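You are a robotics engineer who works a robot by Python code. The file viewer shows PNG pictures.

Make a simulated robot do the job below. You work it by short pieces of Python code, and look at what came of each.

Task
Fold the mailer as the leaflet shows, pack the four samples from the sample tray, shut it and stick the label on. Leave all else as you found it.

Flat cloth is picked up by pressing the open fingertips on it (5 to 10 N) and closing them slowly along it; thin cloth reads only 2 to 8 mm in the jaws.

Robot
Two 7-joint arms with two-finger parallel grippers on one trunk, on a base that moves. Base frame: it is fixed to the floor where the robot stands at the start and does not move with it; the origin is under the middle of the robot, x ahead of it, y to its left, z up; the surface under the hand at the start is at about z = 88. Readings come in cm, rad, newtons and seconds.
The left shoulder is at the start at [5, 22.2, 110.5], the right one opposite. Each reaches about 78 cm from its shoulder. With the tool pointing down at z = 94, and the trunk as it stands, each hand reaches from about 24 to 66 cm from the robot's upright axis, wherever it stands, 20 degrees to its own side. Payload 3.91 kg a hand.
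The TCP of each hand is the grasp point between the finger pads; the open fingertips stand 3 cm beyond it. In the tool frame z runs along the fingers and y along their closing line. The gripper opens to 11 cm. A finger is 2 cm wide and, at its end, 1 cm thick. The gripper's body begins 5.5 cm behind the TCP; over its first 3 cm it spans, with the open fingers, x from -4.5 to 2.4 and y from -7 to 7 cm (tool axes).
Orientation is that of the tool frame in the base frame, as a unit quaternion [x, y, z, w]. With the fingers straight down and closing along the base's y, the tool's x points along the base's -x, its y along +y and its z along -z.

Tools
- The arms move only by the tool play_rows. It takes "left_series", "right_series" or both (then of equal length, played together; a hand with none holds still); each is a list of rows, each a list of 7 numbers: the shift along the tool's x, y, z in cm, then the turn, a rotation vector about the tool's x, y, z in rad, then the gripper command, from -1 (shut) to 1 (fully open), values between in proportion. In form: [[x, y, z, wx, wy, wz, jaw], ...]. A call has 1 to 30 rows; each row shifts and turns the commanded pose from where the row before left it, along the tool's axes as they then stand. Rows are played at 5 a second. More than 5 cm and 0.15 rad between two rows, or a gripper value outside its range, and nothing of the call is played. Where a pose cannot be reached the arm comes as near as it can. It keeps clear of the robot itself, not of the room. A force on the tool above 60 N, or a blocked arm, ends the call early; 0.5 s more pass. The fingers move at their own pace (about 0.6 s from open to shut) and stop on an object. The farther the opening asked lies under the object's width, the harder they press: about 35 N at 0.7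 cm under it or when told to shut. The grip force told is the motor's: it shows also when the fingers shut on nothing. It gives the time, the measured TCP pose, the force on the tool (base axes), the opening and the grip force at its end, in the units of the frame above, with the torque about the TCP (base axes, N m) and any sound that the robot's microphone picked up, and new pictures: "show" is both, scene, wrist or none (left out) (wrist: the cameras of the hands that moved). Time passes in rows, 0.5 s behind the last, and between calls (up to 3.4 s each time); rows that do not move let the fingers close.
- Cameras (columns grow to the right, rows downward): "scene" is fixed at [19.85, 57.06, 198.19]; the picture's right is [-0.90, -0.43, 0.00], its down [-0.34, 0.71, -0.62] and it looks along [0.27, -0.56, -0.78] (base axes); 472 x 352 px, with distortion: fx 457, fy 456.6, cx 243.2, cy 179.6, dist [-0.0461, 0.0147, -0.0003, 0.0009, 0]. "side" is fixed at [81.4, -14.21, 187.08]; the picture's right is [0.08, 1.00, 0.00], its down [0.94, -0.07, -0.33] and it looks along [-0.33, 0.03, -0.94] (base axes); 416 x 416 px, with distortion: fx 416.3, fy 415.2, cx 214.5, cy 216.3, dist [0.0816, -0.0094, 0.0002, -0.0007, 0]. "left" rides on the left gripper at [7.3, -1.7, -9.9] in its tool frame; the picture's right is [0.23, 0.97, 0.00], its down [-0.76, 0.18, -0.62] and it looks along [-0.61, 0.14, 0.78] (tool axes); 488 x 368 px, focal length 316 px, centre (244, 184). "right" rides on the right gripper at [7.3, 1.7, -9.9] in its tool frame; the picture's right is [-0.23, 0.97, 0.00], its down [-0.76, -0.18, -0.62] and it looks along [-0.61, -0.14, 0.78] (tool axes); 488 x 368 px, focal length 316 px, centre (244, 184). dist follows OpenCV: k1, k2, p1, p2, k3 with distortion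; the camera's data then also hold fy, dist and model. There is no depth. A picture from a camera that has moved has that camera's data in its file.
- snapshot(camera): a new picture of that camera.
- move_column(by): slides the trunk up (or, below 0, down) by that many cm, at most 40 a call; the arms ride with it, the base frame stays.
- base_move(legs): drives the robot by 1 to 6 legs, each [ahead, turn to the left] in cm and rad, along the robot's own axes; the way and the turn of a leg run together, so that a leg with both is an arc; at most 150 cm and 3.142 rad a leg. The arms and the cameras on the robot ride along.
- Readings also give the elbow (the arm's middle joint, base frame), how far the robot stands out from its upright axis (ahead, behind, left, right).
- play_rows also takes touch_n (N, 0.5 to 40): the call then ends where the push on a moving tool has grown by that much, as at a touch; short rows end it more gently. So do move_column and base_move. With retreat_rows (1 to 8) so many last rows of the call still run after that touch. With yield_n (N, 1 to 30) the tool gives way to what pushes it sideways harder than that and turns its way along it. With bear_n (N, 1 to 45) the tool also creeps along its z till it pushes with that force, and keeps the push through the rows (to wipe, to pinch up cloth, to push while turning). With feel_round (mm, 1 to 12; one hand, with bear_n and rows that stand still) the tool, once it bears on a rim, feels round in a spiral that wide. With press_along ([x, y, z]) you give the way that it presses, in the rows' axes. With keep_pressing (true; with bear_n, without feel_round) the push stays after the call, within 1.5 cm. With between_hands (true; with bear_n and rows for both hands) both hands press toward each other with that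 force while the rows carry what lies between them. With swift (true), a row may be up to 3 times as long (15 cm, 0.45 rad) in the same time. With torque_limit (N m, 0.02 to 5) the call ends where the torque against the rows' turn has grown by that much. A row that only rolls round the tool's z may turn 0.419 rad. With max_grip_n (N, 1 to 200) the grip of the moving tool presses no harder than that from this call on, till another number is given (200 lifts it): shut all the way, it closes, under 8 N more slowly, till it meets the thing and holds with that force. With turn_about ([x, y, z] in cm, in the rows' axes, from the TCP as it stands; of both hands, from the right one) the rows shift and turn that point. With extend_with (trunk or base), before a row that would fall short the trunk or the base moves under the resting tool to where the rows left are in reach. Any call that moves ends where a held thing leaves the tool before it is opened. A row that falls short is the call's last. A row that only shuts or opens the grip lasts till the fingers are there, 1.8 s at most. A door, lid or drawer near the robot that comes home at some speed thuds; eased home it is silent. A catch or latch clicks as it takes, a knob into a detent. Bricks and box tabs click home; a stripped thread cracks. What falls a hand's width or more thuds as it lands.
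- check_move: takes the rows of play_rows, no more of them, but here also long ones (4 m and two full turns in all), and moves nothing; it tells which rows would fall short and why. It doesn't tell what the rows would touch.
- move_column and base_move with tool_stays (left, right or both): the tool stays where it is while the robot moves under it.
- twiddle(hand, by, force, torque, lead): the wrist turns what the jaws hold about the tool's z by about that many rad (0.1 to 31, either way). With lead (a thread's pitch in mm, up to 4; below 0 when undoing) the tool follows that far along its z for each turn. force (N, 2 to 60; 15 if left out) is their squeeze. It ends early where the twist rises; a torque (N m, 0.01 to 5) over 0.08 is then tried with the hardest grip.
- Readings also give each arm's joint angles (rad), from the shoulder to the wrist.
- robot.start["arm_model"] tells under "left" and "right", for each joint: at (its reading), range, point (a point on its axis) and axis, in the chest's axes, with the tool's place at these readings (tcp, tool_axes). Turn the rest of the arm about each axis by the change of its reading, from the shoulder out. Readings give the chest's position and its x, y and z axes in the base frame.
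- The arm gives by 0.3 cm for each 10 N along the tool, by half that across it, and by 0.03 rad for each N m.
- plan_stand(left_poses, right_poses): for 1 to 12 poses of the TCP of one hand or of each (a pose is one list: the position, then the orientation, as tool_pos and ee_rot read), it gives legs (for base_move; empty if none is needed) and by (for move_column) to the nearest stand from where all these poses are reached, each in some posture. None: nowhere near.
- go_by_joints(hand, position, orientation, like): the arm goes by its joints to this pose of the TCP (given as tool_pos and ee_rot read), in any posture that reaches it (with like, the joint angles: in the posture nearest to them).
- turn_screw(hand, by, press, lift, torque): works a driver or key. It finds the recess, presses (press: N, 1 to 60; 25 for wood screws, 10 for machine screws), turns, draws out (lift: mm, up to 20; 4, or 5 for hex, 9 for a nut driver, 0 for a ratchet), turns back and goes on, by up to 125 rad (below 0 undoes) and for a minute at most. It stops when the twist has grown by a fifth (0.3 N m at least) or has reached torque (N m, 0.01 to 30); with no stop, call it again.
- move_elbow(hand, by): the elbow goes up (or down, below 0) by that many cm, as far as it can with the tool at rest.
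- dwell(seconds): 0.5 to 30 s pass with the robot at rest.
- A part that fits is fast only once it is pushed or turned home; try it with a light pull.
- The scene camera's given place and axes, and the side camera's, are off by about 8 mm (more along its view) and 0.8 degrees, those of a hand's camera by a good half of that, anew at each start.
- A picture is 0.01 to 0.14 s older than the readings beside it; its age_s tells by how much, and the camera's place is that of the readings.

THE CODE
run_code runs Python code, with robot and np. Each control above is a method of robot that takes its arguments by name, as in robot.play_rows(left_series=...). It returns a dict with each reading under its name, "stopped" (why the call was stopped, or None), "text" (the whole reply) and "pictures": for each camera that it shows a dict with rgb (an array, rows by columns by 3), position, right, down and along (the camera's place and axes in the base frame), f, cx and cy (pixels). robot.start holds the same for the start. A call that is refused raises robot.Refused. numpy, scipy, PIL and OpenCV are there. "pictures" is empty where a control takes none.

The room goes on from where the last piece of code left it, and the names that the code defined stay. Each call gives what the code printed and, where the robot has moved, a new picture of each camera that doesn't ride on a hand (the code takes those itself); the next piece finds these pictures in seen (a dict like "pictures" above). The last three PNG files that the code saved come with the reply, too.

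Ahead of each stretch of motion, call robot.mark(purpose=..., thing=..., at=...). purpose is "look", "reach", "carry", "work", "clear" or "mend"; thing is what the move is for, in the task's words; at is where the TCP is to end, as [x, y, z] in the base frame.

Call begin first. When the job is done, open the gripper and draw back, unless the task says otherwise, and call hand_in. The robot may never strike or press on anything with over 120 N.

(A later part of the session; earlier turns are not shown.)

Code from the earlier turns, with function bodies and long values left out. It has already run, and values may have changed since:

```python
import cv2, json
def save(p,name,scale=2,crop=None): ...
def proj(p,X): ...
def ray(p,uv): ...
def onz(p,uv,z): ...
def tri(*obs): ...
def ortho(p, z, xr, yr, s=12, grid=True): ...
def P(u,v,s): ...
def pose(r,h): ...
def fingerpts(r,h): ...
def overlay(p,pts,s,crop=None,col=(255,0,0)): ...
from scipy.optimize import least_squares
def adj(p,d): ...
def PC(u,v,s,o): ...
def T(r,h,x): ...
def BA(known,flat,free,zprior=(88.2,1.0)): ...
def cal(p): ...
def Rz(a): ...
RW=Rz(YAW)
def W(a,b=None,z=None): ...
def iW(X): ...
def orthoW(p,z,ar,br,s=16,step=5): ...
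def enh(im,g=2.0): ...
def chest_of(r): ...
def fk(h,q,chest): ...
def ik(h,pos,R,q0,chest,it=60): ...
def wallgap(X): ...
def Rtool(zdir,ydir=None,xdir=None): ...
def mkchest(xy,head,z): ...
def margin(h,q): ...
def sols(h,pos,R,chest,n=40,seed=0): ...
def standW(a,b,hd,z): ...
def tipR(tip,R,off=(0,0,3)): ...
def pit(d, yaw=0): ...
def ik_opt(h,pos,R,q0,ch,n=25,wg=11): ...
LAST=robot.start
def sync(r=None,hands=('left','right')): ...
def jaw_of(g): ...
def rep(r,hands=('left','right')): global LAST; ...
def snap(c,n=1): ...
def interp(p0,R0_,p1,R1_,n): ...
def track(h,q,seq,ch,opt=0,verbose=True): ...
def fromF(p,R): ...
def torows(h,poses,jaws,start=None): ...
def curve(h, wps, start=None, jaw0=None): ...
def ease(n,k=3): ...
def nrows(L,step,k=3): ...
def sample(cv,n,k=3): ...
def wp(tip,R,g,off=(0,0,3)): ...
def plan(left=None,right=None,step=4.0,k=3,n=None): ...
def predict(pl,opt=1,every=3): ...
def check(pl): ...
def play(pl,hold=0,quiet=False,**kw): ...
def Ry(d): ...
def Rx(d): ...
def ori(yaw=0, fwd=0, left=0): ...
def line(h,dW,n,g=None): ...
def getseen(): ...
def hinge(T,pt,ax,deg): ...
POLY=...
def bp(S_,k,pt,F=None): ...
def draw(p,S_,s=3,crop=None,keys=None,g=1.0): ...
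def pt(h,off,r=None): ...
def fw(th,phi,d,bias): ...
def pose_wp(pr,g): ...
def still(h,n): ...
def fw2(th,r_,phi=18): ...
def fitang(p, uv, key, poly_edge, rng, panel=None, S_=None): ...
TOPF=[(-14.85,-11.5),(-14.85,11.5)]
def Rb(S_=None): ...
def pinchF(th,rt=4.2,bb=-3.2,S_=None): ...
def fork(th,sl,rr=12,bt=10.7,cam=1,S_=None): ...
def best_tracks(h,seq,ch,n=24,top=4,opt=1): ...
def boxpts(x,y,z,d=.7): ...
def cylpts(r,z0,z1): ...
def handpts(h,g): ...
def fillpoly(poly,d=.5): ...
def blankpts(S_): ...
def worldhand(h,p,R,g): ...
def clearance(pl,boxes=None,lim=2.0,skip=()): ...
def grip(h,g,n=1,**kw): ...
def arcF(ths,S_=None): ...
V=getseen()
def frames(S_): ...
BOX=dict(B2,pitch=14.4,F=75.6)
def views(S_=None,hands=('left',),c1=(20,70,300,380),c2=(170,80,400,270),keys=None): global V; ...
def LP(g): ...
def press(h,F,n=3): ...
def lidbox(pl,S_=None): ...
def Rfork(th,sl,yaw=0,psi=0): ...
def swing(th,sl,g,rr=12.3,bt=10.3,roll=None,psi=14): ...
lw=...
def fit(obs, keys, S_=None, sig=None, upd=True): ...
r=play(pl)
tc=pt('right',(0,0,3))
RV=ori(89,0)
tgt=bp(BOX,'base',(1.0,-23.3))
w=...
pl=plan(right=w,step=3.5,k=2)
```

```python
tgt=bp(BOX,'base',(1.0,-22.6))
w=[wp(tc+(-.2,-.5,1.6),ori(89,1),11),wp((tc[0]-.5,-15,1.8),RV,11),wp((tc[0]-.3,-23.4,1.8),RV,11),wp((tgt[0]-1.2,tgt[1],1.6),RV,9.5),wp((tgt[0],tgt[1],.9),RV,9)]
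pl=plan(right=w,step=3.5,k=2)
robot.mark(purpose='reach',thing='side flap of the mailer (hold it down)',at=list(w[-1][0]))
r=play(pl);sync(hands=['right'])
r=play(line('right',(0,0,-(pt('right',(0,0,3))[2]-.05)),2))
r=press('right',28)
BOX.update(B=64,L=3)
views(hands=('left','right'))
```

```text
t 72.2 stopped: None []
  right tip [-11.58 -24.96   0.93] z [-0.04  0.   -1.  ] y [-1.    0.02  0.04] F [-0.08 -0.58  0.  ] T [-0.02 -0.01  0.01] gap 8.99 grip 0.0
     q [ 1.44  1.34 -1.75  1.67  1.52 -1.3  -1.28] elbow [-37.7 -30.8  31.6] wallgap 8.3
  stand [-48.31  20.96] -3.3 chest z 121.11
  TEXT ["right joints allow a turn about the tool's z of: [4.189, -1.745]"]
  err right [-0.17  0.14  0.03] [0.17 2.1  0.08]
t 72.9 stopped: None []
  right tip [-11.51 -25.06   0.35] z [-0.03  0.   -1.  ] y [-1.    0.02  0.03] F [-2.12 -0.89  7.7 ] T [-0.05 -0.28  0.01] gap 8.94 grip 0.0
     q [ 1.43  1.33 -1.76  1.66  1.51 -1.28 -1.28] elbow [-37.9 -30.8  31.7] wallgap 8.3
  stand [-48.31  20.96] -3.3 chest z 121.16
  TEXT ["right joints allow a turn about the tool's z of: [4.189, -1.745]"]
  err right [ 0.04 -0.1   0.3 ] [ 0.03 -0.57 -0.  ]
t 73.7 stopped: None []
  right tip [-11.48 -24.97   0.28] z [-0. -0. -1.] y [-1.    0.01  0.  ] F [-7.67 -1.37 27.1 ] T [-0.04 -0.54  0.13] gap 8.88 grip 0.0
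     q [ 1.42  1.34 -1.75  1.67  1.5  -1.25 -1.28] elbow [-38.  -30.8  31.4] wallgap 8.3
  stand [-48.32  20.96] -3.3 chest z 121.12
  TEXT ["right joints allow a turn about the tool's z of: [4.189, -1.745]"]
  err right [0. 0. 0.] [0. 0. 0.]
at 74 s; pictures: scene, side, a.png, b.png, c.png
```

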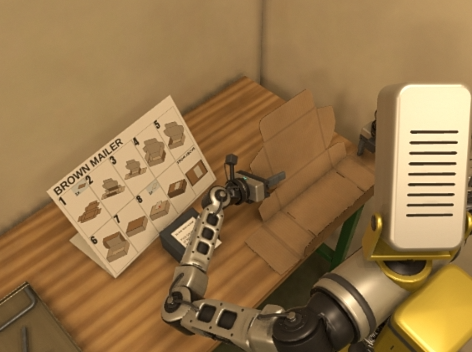

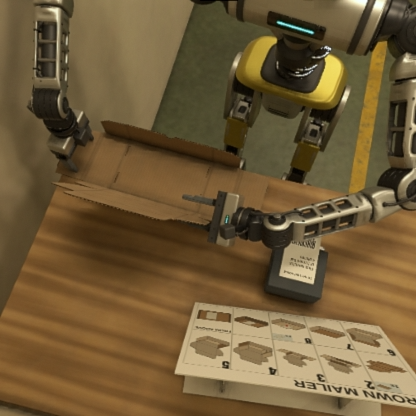

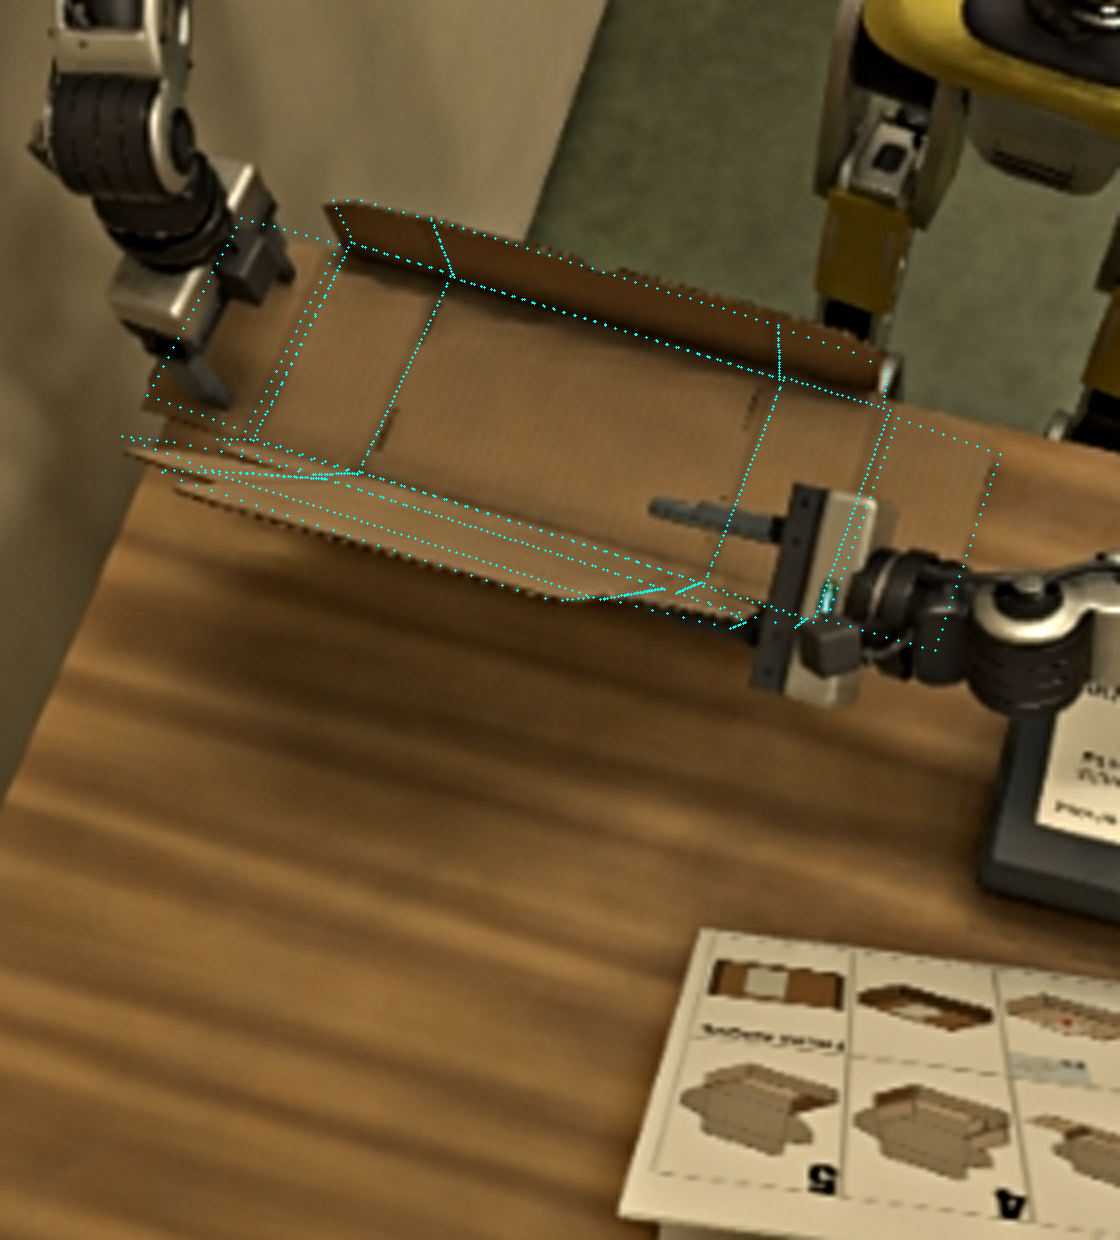

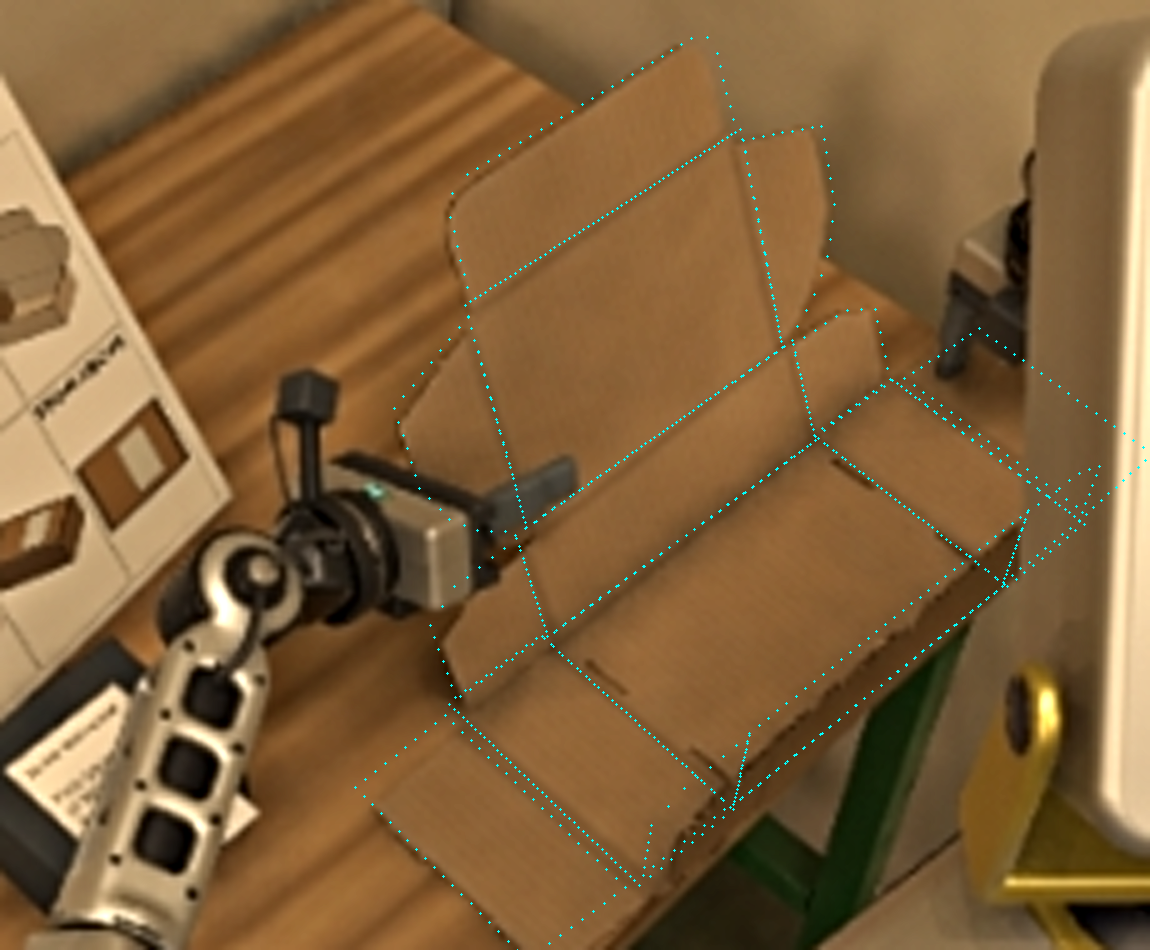

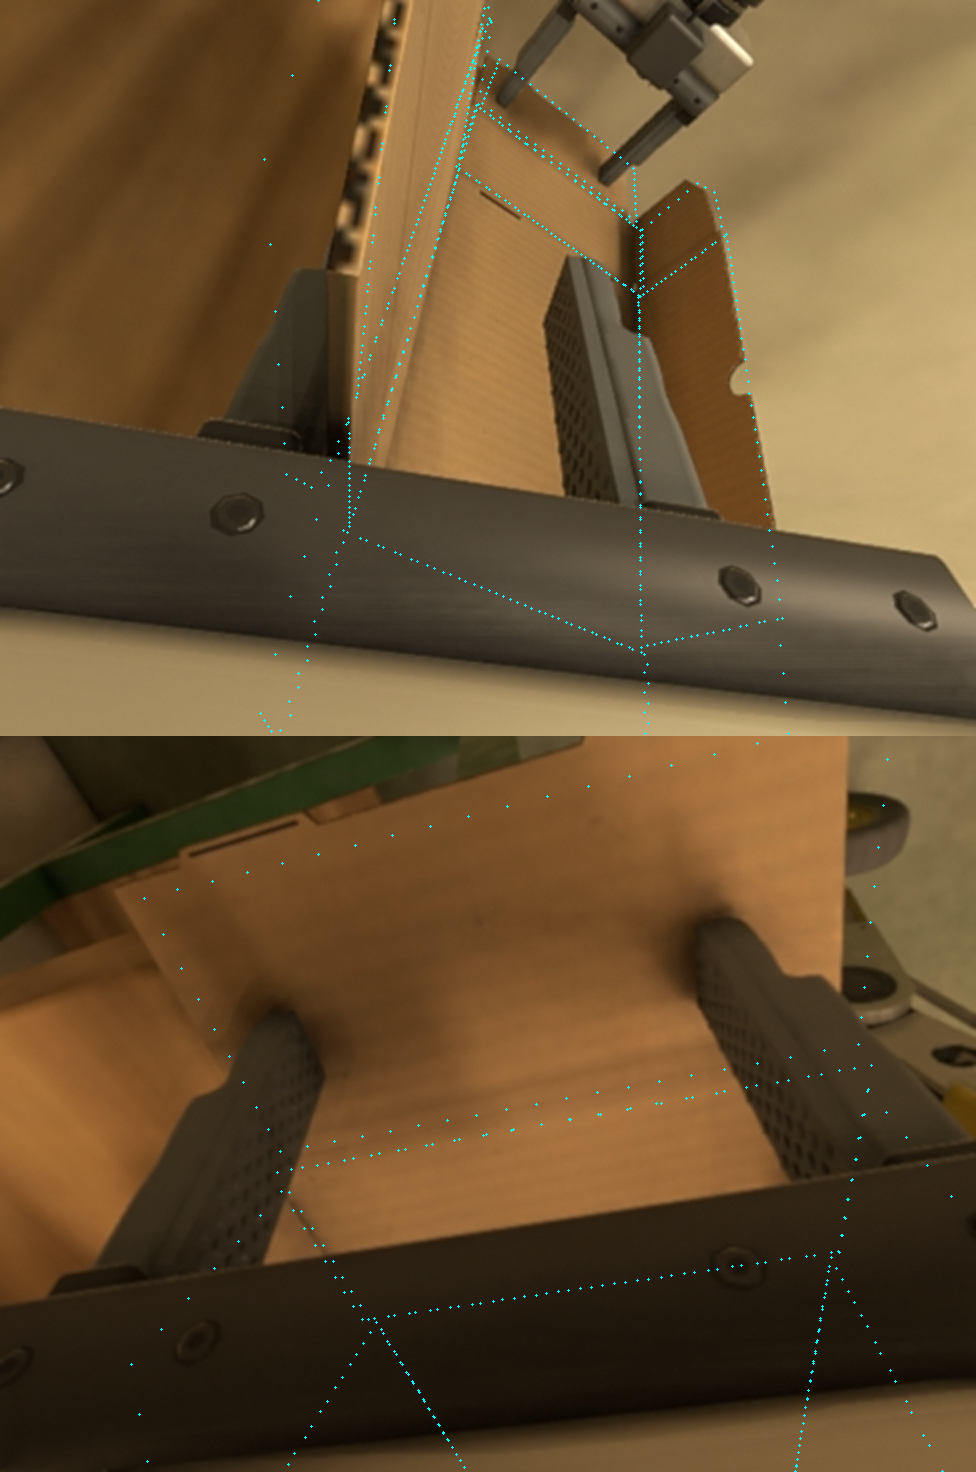

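```python
def sdp(u,v,o=(20,70),s=4): return (V['side'],PC(u,v,s,o))
def scp(u,v,o=(170,80),s=5): return (V['scene'],PC(u,v,s,o))
def hp(h,u,v): return (V[h],P(u,v%736,2))
fit([(*hp('right',116,885),'p2R',(7.05,-26.8)),(*hp('right',843,985),'p2R',[(-7.35,-19.8),(-7.05,-26.8)]),(*scp(368,805),'p2L',(7.05,26.8)),(*sdp(142,408),'p2R',(7.05,-26.8)),(*scp(607,677),'base',(4,11.2)),(*sdp(388,429),'base',(4,-11.2))],['a','b','yaw'])
lw=[swing(82,4,4,12.3,10.8),swing(100,2,3.5,12.1,11.4),swing(118,0,3,11.9,11.9,roll=114),swing(136,-2,3,11.7,12.2,roll=126)]
pl=plan(left=lw,step=3.6,k=2);check(pl)
clearance(pl,lidbox(pl),skip=[('right','fingers')],lim=2)
```

```text
fit {'a': -12.14, 'b': -2.98, 'yaw': 0.5} res [-1.   1.7 -3.5  0.2 -2.3 -0.5 -2.1 -0.6 -1.  -1.1 -0.7]
 pred left 11 rows [ 0.62  0.64 -1.26  2.01 -1.82  0.28 -1.2 ] e 0.000 margin 0.51 wallgap 67 elbow [-26.  58.  13.] wrist [-17.  31.  12.]
every row is in reach
 clearance<2.0: {'left/body/dL': (1.2, 0), 'left/fingers/L': (0.5, 1), 'left/fingers/dL': (0.2, 0), 'right/body/eFR': (1.9, 10), 'right/fingers/table': (-1.3, 0), 'right/body/eBR': (1.7, 3), 'right/wrist/dR': (0.7, 7), 'right/body/dR': (0.5, 8), 'left/body/eFL': (2.0, 10), 'left/fingers/eFL': (2.0, 10)}
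at 74 s; pictures: scene, side
```

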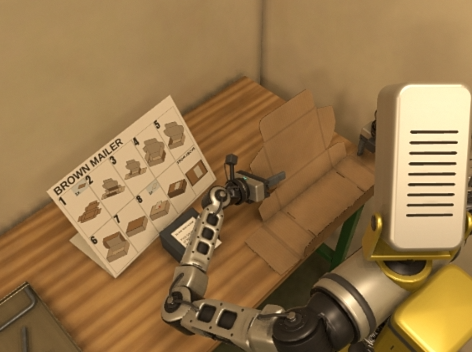

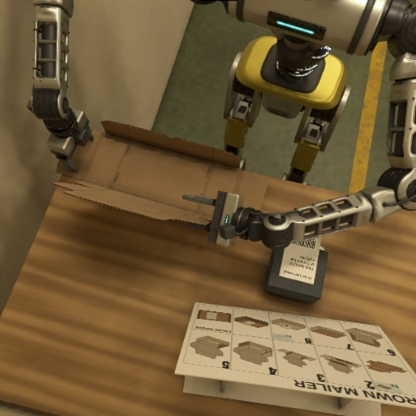

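```python
robot.mark(purpose='work',thing='back wall of the mailer (crease it)',at=list(lw[-1][0]))
r=play(pl,hold=2);rep(r,['right'])
BOX.update(B=133,L=6)
views(hands=('left','right'))
```

```text
t 76.4 stopped: None []
  left tip [-14.39   9.35   7.7 ] z [ 0.13 -0.97 -0.21] y [-0.81  0.02 -0.59] F [ 1.99 -0.36  2.4 ] T [-0.07 -0.05  0.02] gap 3.04 grip 0.9
     q [ 0.72  0.66 -1.38  2.01 -1.89  0.18 -1.08] elbow [-24.3  58.   14.6] wallgap 96.3
  stand [-48.31  20.96] -3.3 chest z 121.09
  TEXT ["left joints allow a turn about the tool's z of: [2.967, -4.538]"]
  err left [-0.21  0.1   0.03] [-0.56 -0.23  0.18]
t 76.4 stopped: None []
  right tip [-11.47 -24.98   0.27] z [-0. -0. -1.] y [-1.    0.01  0.  ] F [-7.63 -1.46 27.9 ] T [-0.05 -0.57  0.09] gap 8.88 grip 0.0
     q [ 1.42  1.34 -1.75  1.67  1.5  -1.25 -1.28] elbow [-37.7 -30.4  31.5] wallgap 8.7
  stand [-48.31  20.96] -3.3 chest z 121.09
at 76 s; pictures: scene, side, a.png, b.png, c.png
```

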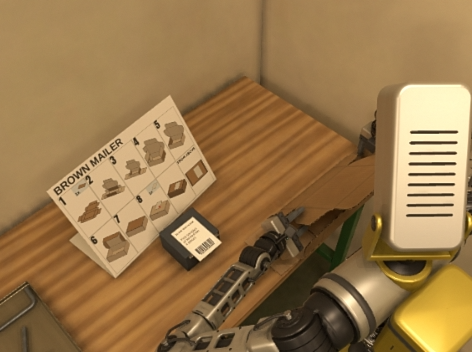

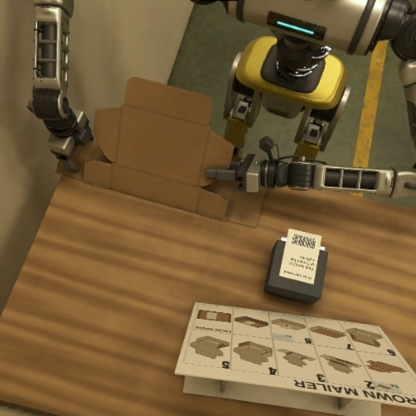

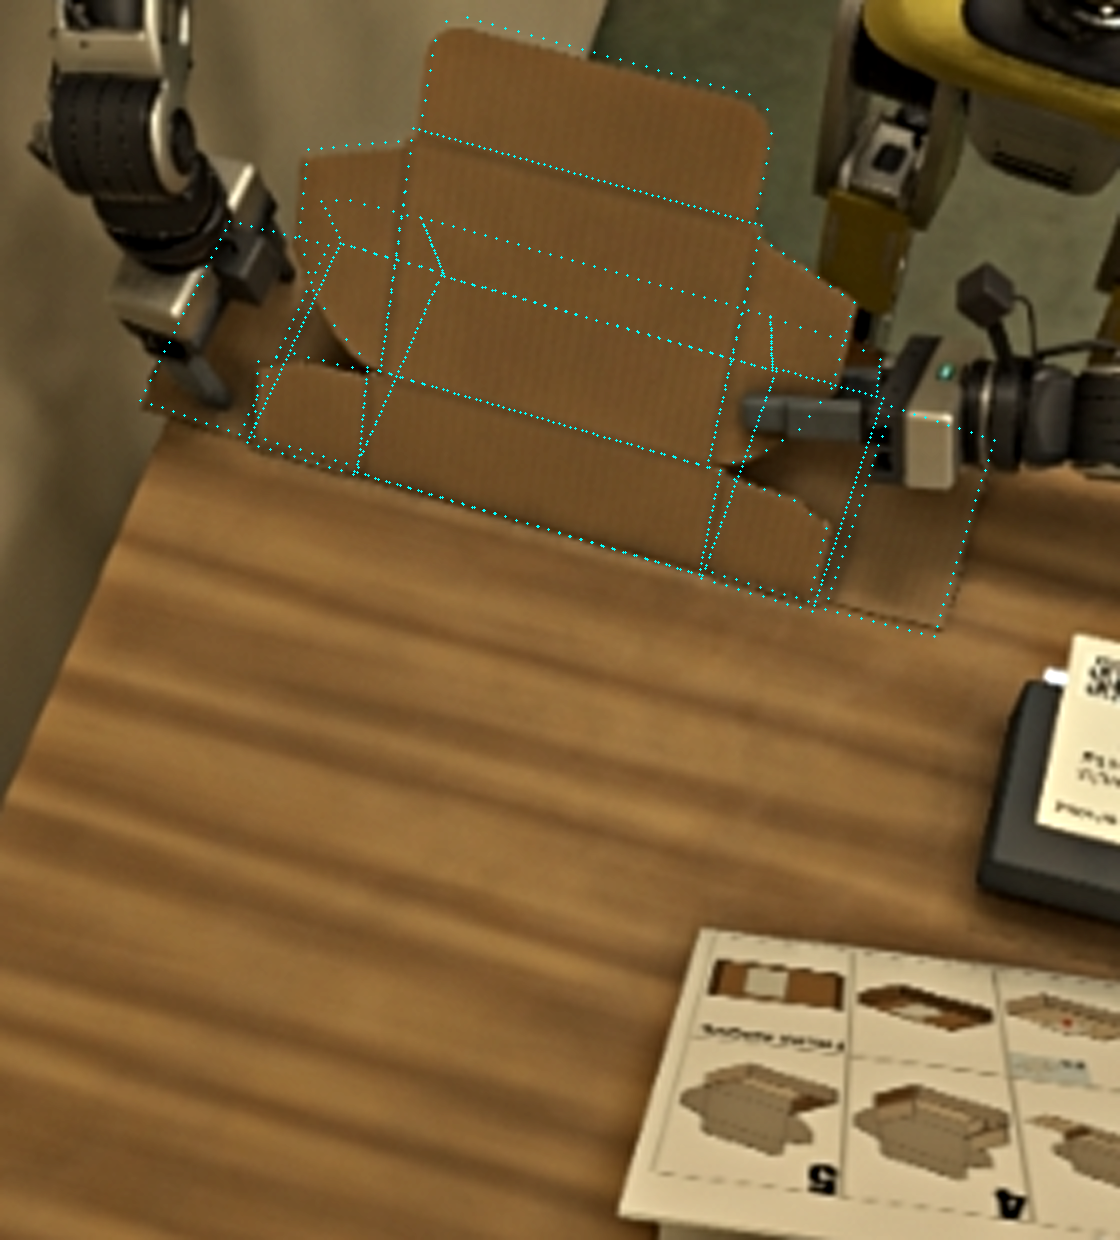

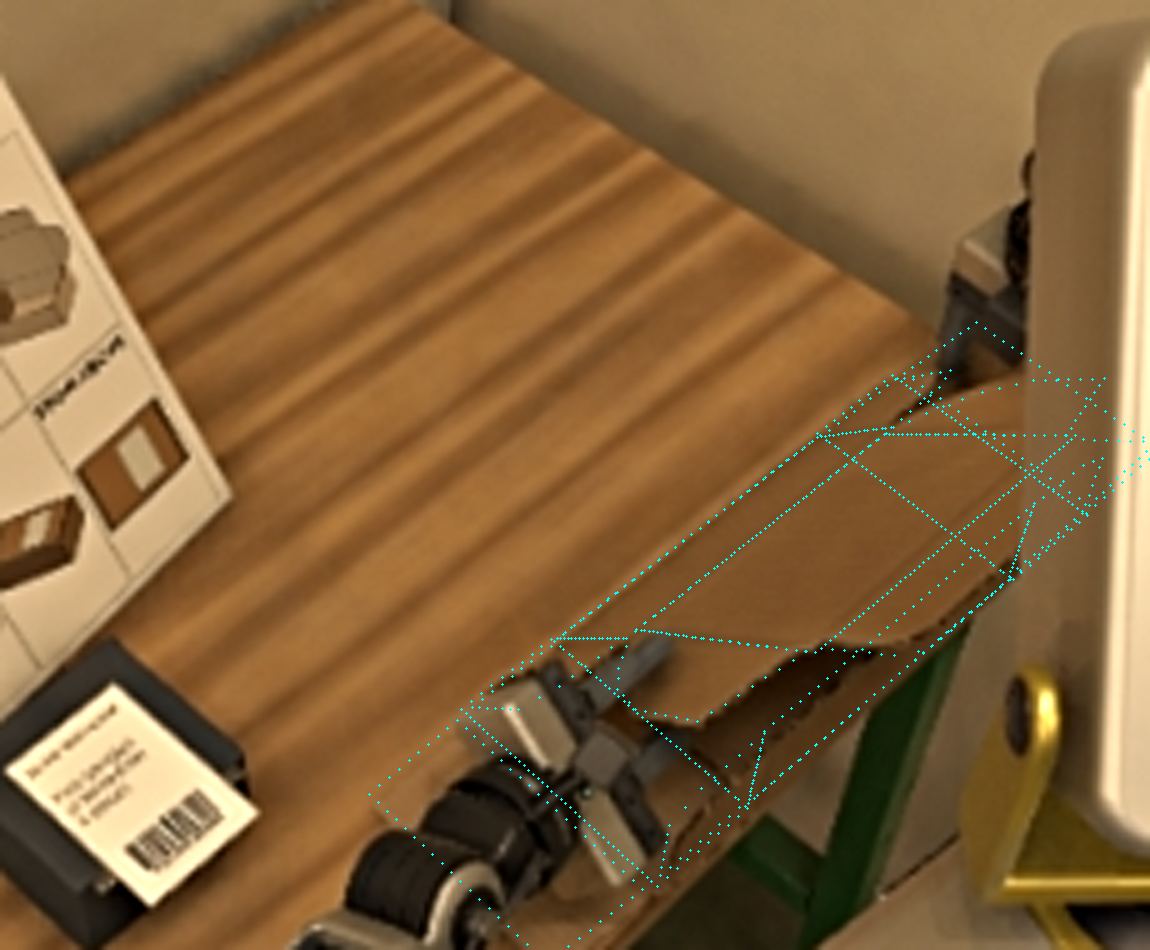

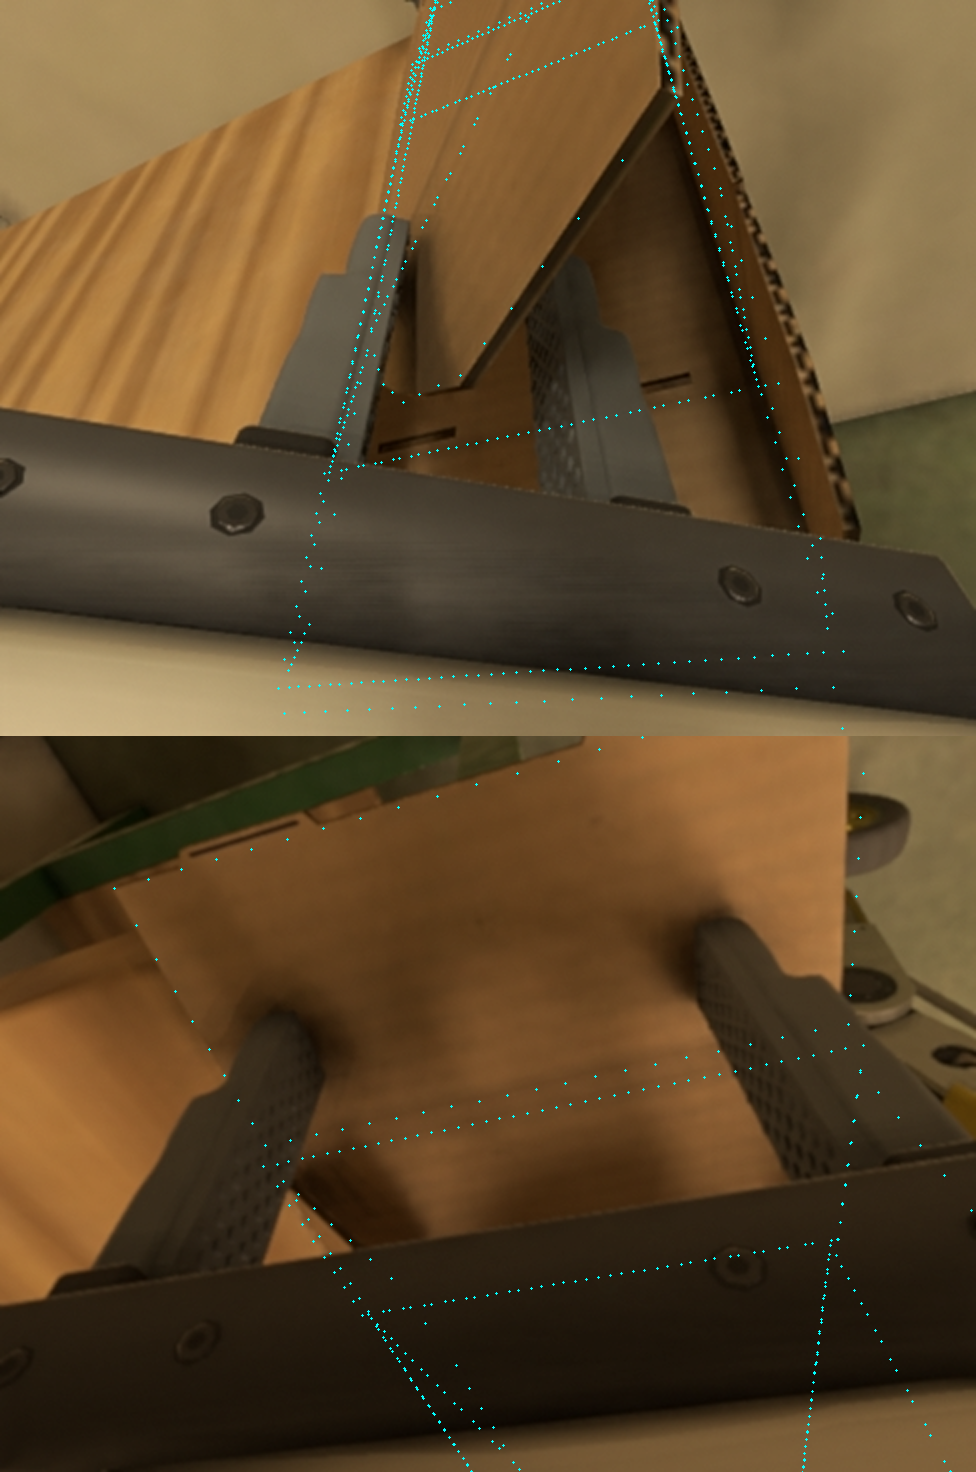

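```python
save(draw(V['side'],BOX,8,(70,60,270,240),keys=[],g=2.2),'a.png',1)
```

```text
at 76 s; pictures: a.png
```

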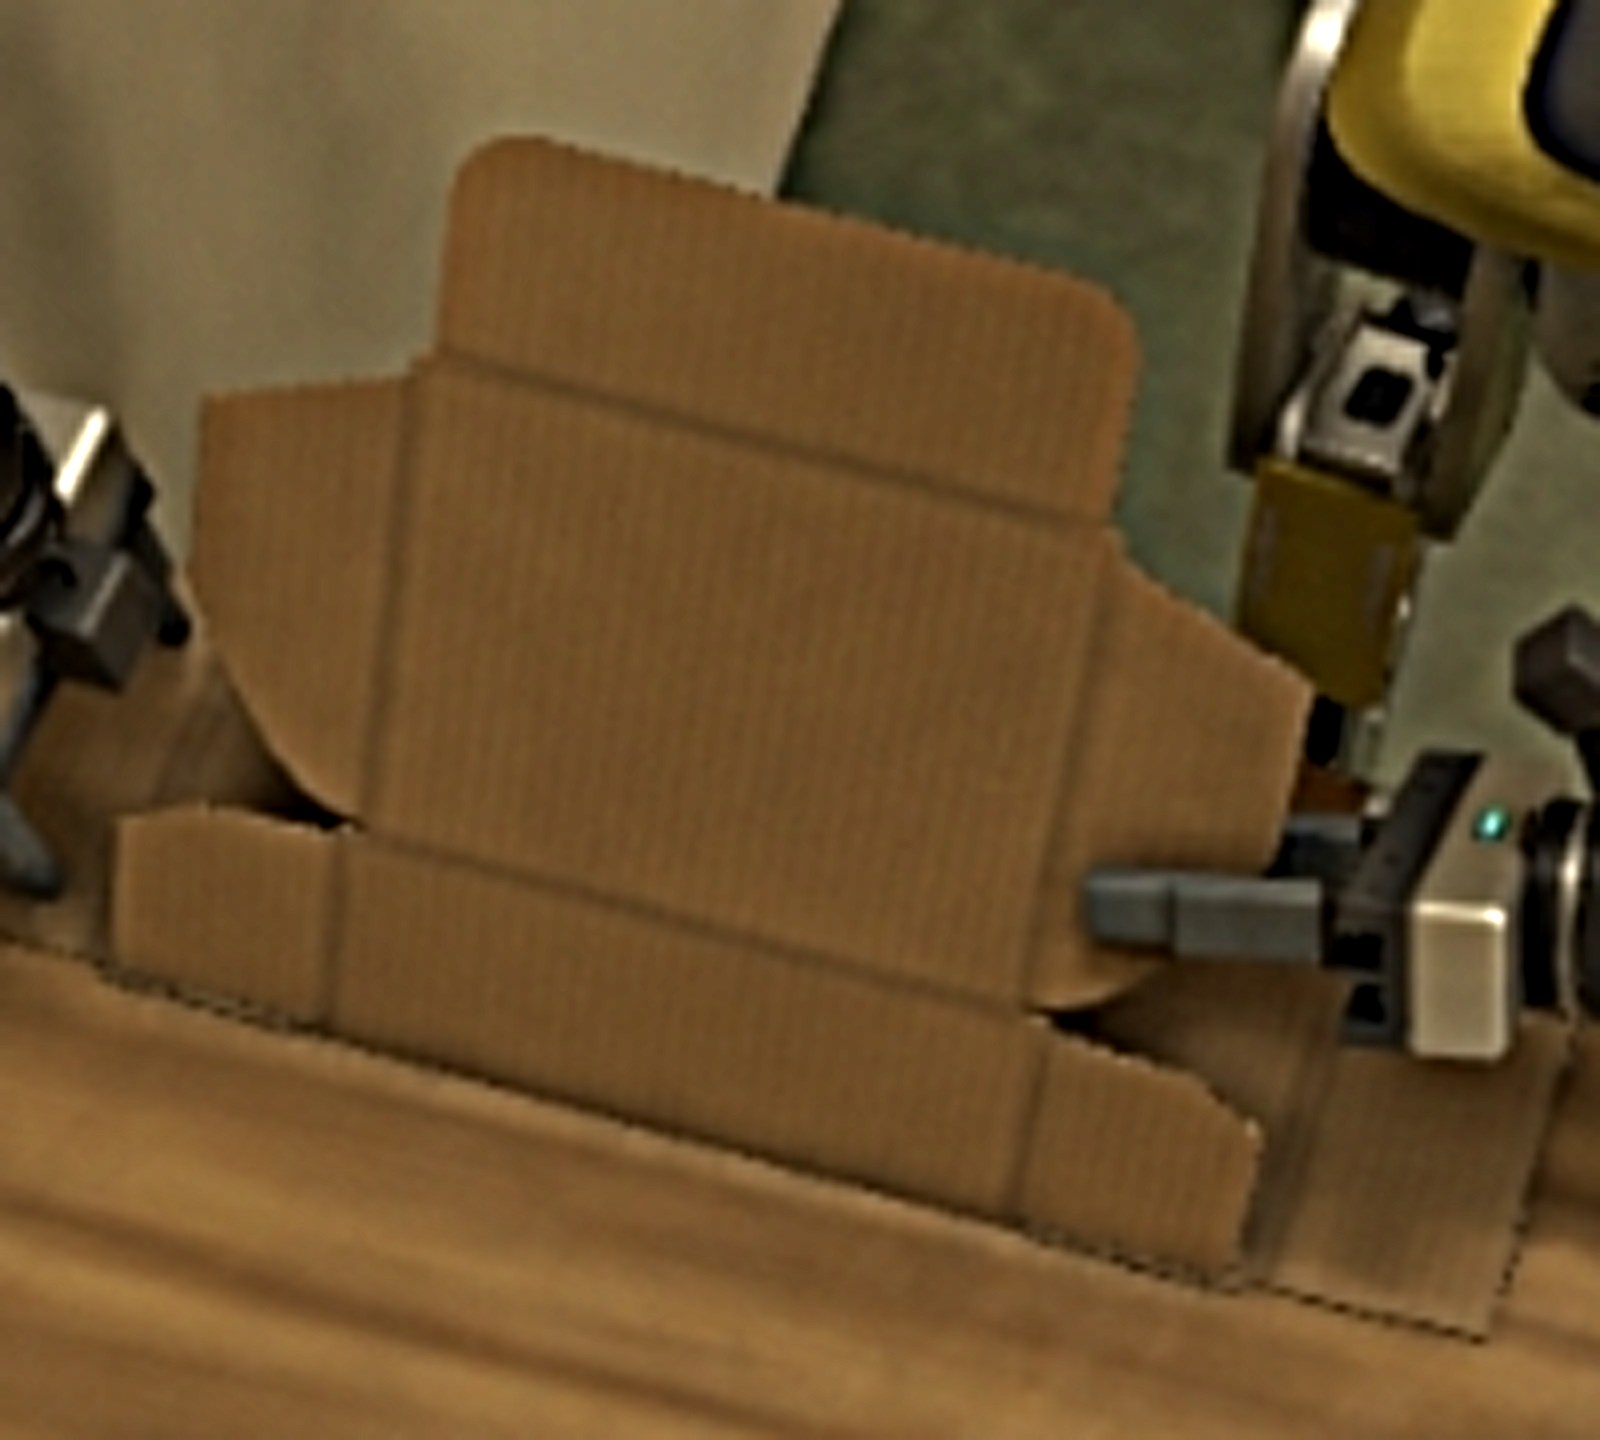

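```python
s8=lambda u,v: sdp(u,v,(70,60),8)
O=-.15
fit([(*s8(325,1028),'B',(7.55,-11.55,O)),(*s8(1012,1215),'B',(7.55,11.55,O)),(*s8(366,832),'B',(14.9,-10.7,O)),(*s8(1020,1012),'B',(14.9,10.7,O)),
(*s8(415,360),'L',(29.9,-10.7,O)),(*s8(1105,533),'L',(29.9,10.7,O)),(*s8(1490,1340),'p2L',(7.05,26.8)),(*hp('right',116,885),'p2R',(7.05,-26.8)),(*s8(1312,685),'dL',(27,16.95)),(*s8(203,400),'dR',(27,-16.95)),(*s8(800,203),'T',[(36.7,-8),(36.7,8)])],['a','b','yaw','B','L','dL','dR','T'])
```

```text
fit {'a': -12.31, 'b': -3.01, 'yaw': 0.77, 'B': 132.73, 'L': 1.61, 'dL': 3.55, 'dR': 0.7, 'T': -7.75} res [-1.3 -0.5 -1.6  1.2 -0.9 -1.4 -0.7 -0.3 -1.1 -2.8  0.9 -0.1 -2.4  0.6  0.1  1.5 -1.1 -0.3 -0.3 -2.6  0.1]
at 76 s; pictures: none, as the robot has not moved
```

```python
BOX.update(a=-12.25,b=-2.9,yaw=.7,L=1,T=0,dL=2,dR=0)
lw=[swing(118,0,3,11.9,12.2,roll=114),swing(100,2,3.5,12.1,12.4),swing(82,4,4,12.1,13.5,roll=88,psi=18)]
pl=plan(left=lw,step=3.8,k=2)
r=play(pl)
BOX.update(B=89)
views(hands=('left',),c2=(170,50,400,270))
```

```text
t 79.2 stopped: None []
  left tip [-4.95 10.67 12.15] z [ 0.07 -0.95 -0.3 ] y [-1.   -0.09  0.03] F [ 0.89 -0.06 -0.3 ] T [ 0.   -0.01 -0.02] gap 3.95 grip 0.1
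     q [ 0.94  0.61 -1.25  1.78 -1.31  0.5  -0.78] elbow [-19.8  56.6  18.5] wallgap 94.6
  stand [-48.31  20.96] -3.3 chest z 121.09
  TEXT ["left joints allow a turn about the tool's z of: [2.269, -5.76]"]
  err left [ 0.01  0.13 -0.15] [-0.41 -0.23  0.23]
at 79 s; pictures: scene, side, a.png, b.png, c.png
```

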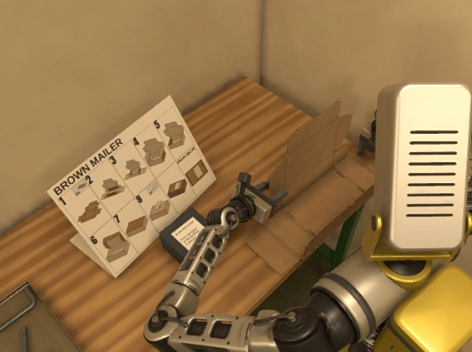

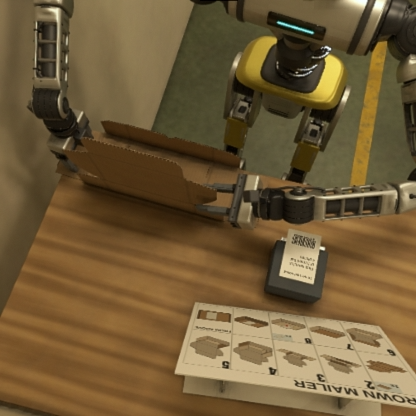

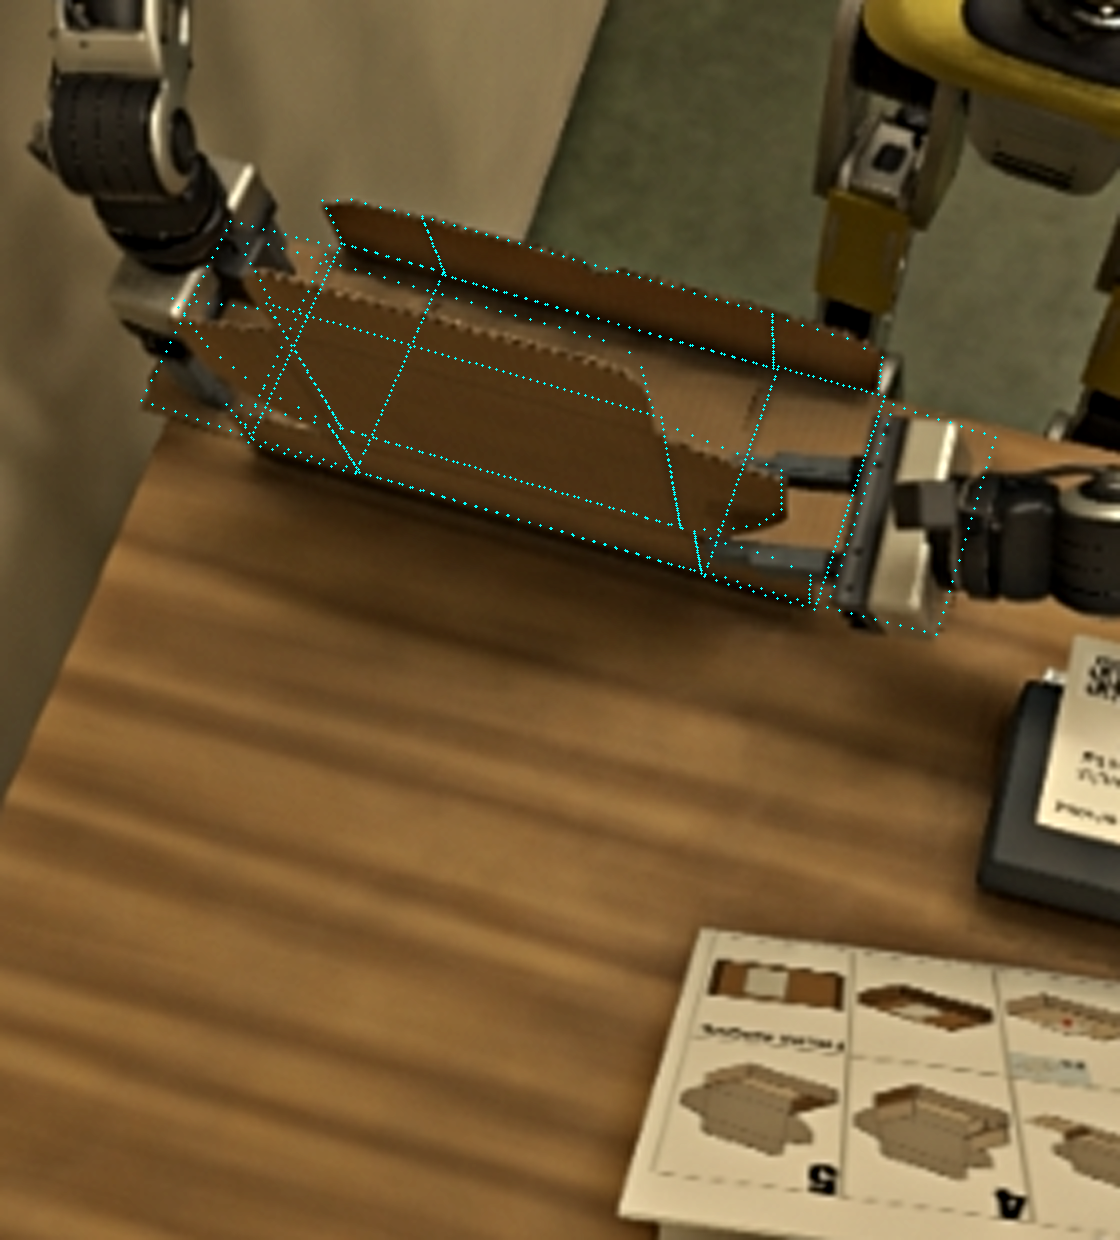

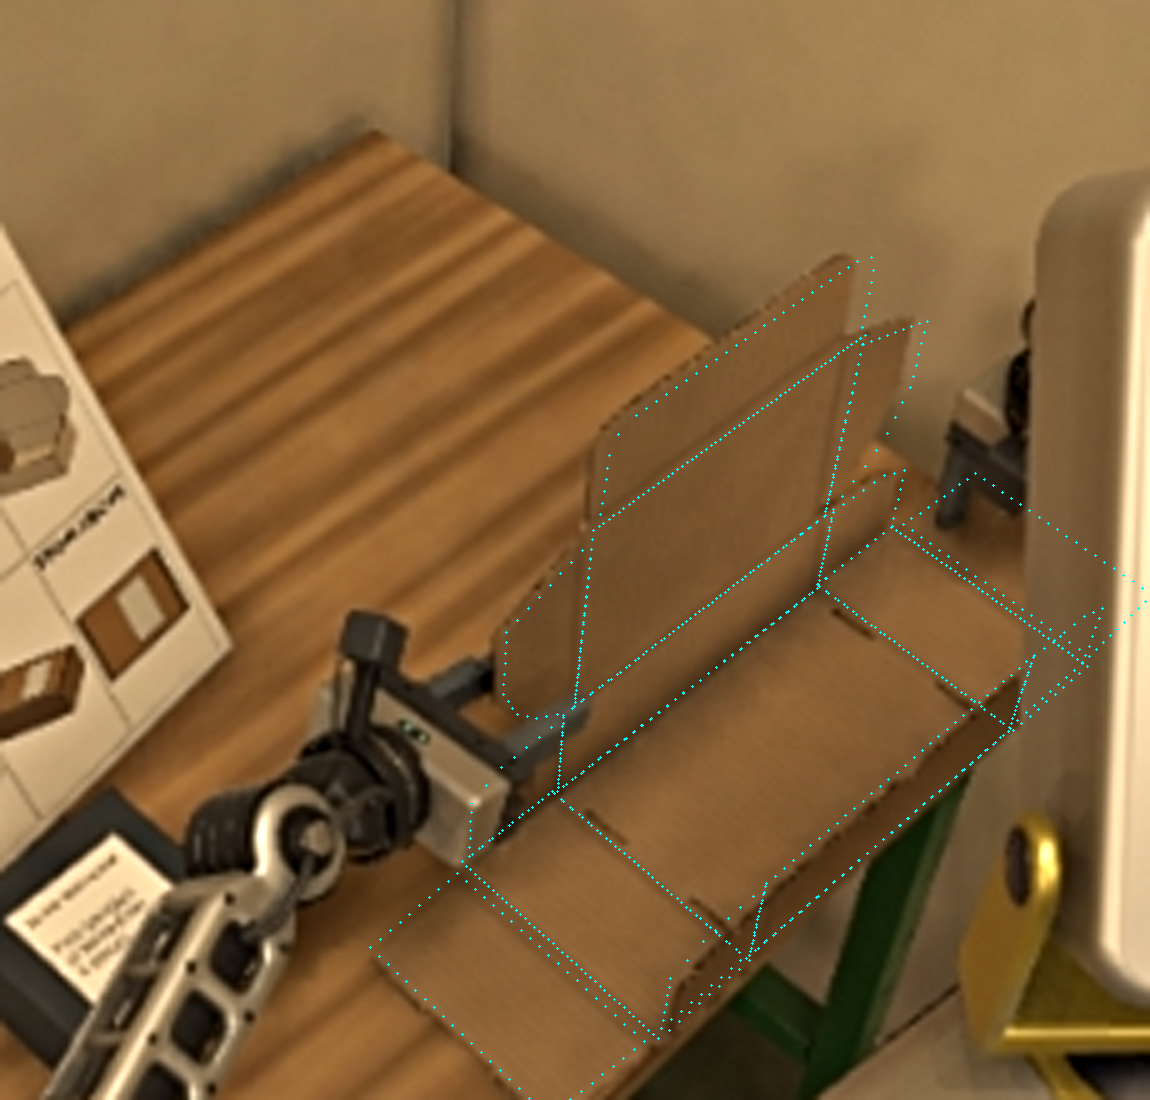

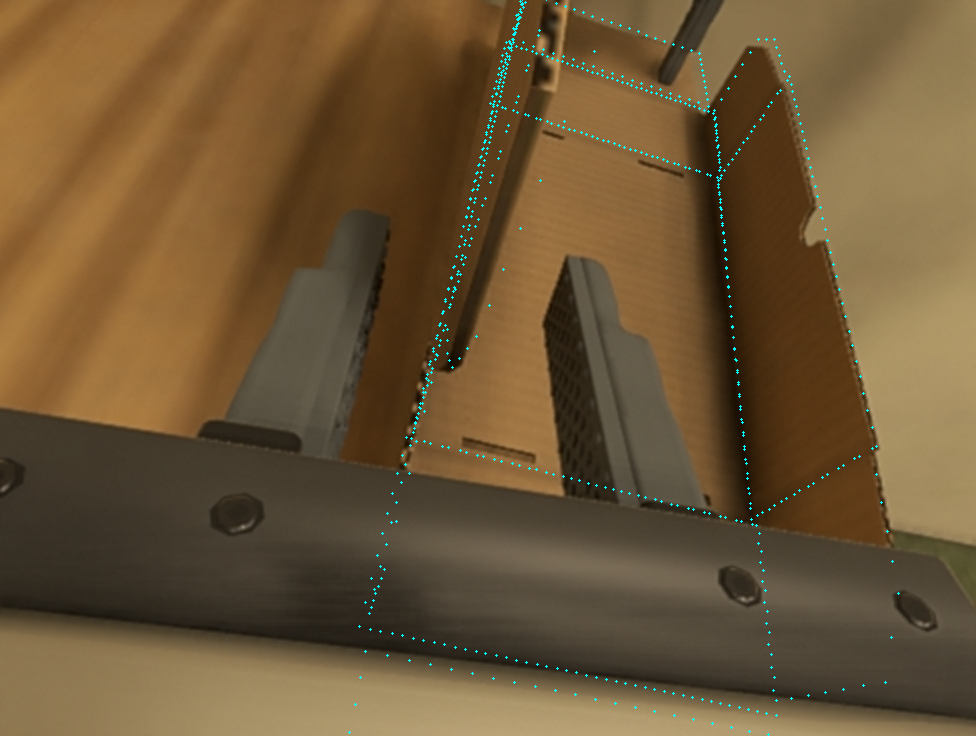

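```python
fit([(*hp('left',463,441),'base',(5.55,11.2)),(*hp('left',535,459),'base',(2.45,11.2)),(*hp('left',639,161),'base',(-2.45,-11.2)),(*hp('left',683,175),'base',(-5.55,-11.2)),(*hp('left',812,224),'F',(-14.85,0)),(*hp('left',872,445),'F',TOPF),
(*scp(908,319,(170,50)),'dR',(27,-16.95)),(*scp(497,625,(170,50)),'dL',(27,16.95)),(*hp('left',411,420),'eBL',[(14.65,11.55),(14.4,16.4)]),(*scp(607,826,(170,50)),'base',(4,11.2))],['a','b','yaw','F','B','L'],sig=dict(L=1))
def tipcloud(g,which=None):
    # one finger: flat pad, outer side rounded off at the end
    pr=[(0,3),(.55,3),(.85,2.7),(1.0,2),(1.1,0),(1.55,-.05),(2.0,-5.5),(0,-5.5),(0,0)]
    P_=[]
    for i in range(len(pr)):
        for y,z in np.linspace(pr[i],pr[(i+1)%len(pr)],8,endpoint=False):
            for x in(-1,0,1): P_.append((x,g/2+y,z))
    P_=np.array(P_)
    return {None:np.vstack([P_,P_*[1,-1,1]]),1:P_,-1:P_*[1,-1,1]}[which]
def push(S_,panel,q,R,g=0,which=None,gap=0.,off=None,side=-1):
    # tool pose with the fingertip on the panel's outer face (side=-1) at its point q
    F=frames(S_);n=F[panel][:3,2]*side;X0=bp(S_,panel,q,F)
    off=np.array(off if off is not None else (0,0 if which is None else which*(g/2+.3),3),float)
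    Rw=RW.T@R;X=X0+(tipcloud(g,which)-off)@Rw.T
    loc=(X-F[panel][:3,3])@F[panel][:3,:3];poly=np.array(POLY[panel],np.float32)
    ins=np.array([cv2.pointPolygonTest(poly,(float(a),float(b)),True)>=-.05 for a,b,_ in loc])
    s=.15+gap-(loc[ins,2]*side).min()
    return (W(X0+n*s)-R@off,R,jaw_of(g))
def rodL(sl,yaw=0):
    s=np.radians(sl);M=Rz(np.radians(yaw+BOX['yaw']));return Rtool(M@[0,-np.cos(s),-np.sin(s)],ydir=M@[-1,0,0])
def earpath(key,sgn,Rs,es,r_=4.8,zt=2.2,g=0,which=None,gaps=None):
    out=[]
    for i,(e,R) in enumerate(zip(es,Rs)):
        S2=dict(BOX);S2[key]=e
        out.append(push(S2,key,((7.55+zt)*(1 if key[1]=='B' else -1),sgn*(11.55+r_)),R,g,which,0 if gaps is None else gaps[i]))
    return out
def boxes_for(pl,h,key,S_=None,off=(0,0,3)):
    return None
tL=pt('left',(0,0,3))
es=[0,15,40,65,90,108,122]
wB=earpath('eBL',1,[rodL(32,y) for y in(0,0,0,3,8,14,18)],es,gaps=[.5,0,0,0,0,0,0])
w0=[wp(tL+(.3,4.5,.2),Rfork(90,4,0,20),3.5),wp((-3.0,17.0,8),rodL(29),0),wp((-2.9,15.6,4),rodL(32),0)]
pl=plan(left=w0+wB,step=2.0);check(pl)
for e,w in zip(es,wB):
    print(e,iW(w[0]+3*w[1][:,2]),end='');clearance({'left':([w[:2]],[w[2]])},dict(BOX,eBL=e),lim=1.8)
clearance(plan(left=w0+wB[:1],step=2.0),lim=1.8)
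```

```text
fit {'a': -12.14, 'b': -2.75, 'yaw': 1.49, 'F': 92.4, 'B': 86.08, 'L': 1.68} res [-0.6  0.6 -0.5  0.3  0.6 -1.1  1.2 -0.9  1.5 -4.  -0.6 -0.  -1.3 -0.8  0.3  0.5 -0.8  0.2]
 pred left 18 rows [ 0.57  0.39 -1.12  1.9  -2.47  0.77  0.03] e 0.000 margin 0.39 wallgap 63 elbow [-25.  51.  10.] wrist [-15.  25.  14.]
every row is in reach
0 [-2.51 13.86  2.28] clearance<1.8: {'left/body/dispenser': (1.7, 0), 'left/wrist/dispenser': (0.3, 0), 'left/fingers/eBL': (0.6, 0), 'left/fingers/sL': (1.8, 0), 'left/fingers/table': (1.4, 0)}
15 [-4.98 13.93  2.45] clearance<1.8: {'left/body/dispenser': (1.7, 0), 'left/wrist/dispenser': (0.8, 0), 'left/fingers/eBL': (0.1, 0), 'left/fingers/sL': (1.4, 0), 'left/fingers/table': (1.6, 0)}
40 [-7.15 13.27  2.6 ] clearance<1.8: {'left/wrist/dispenser': (1.3, 0), 'left/fingers/eBL': (0.2, 0), 'left/fingers/sL': (1.5, 0), 'left/fingers/table': (1.8, 0)}
65 [-8.78 11.74  2.72] clearance<1.8: {'left/fingers/eBL': (0.1, 0), 'left/fingers/sL': (1.6, 0)}
90 [-9.55  9.62  2.77] clearance<1.8: {'left/fingers/eBL': (0.3, 0), 'left/fingers/sL': (1.7, 0)}
108 [-9.49  8.05  2.77] clearance<1.8: {'left/body/eFL': (1.1, 0), 'left/fingers/base': (1.7, 0), 'left/fingers/eBL': (0.3, 0), 'left/fingers/sL': (1.7, 0)}
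122 [-9.16  6.99  2.75] clearance<1.8: {'left/body/eFL': (0.6, 0), 'left/fingers/base': (1.7, 0), 'left/fingers/eBL': (0.2, 0)}
 clearance<1.8: {'left/fingers/dL': (1.3, 0), 'left/body/dispenser': (0.4, 7), 'left/fingers/eBL': (0.5, 9), 'left/wrist/dispenser': (0.3, 10), 'left/fingers/table': (1.4, 10), 'left/fingers/sL': (1.8, 10)}
at 79 s; pictures: scene, side
```

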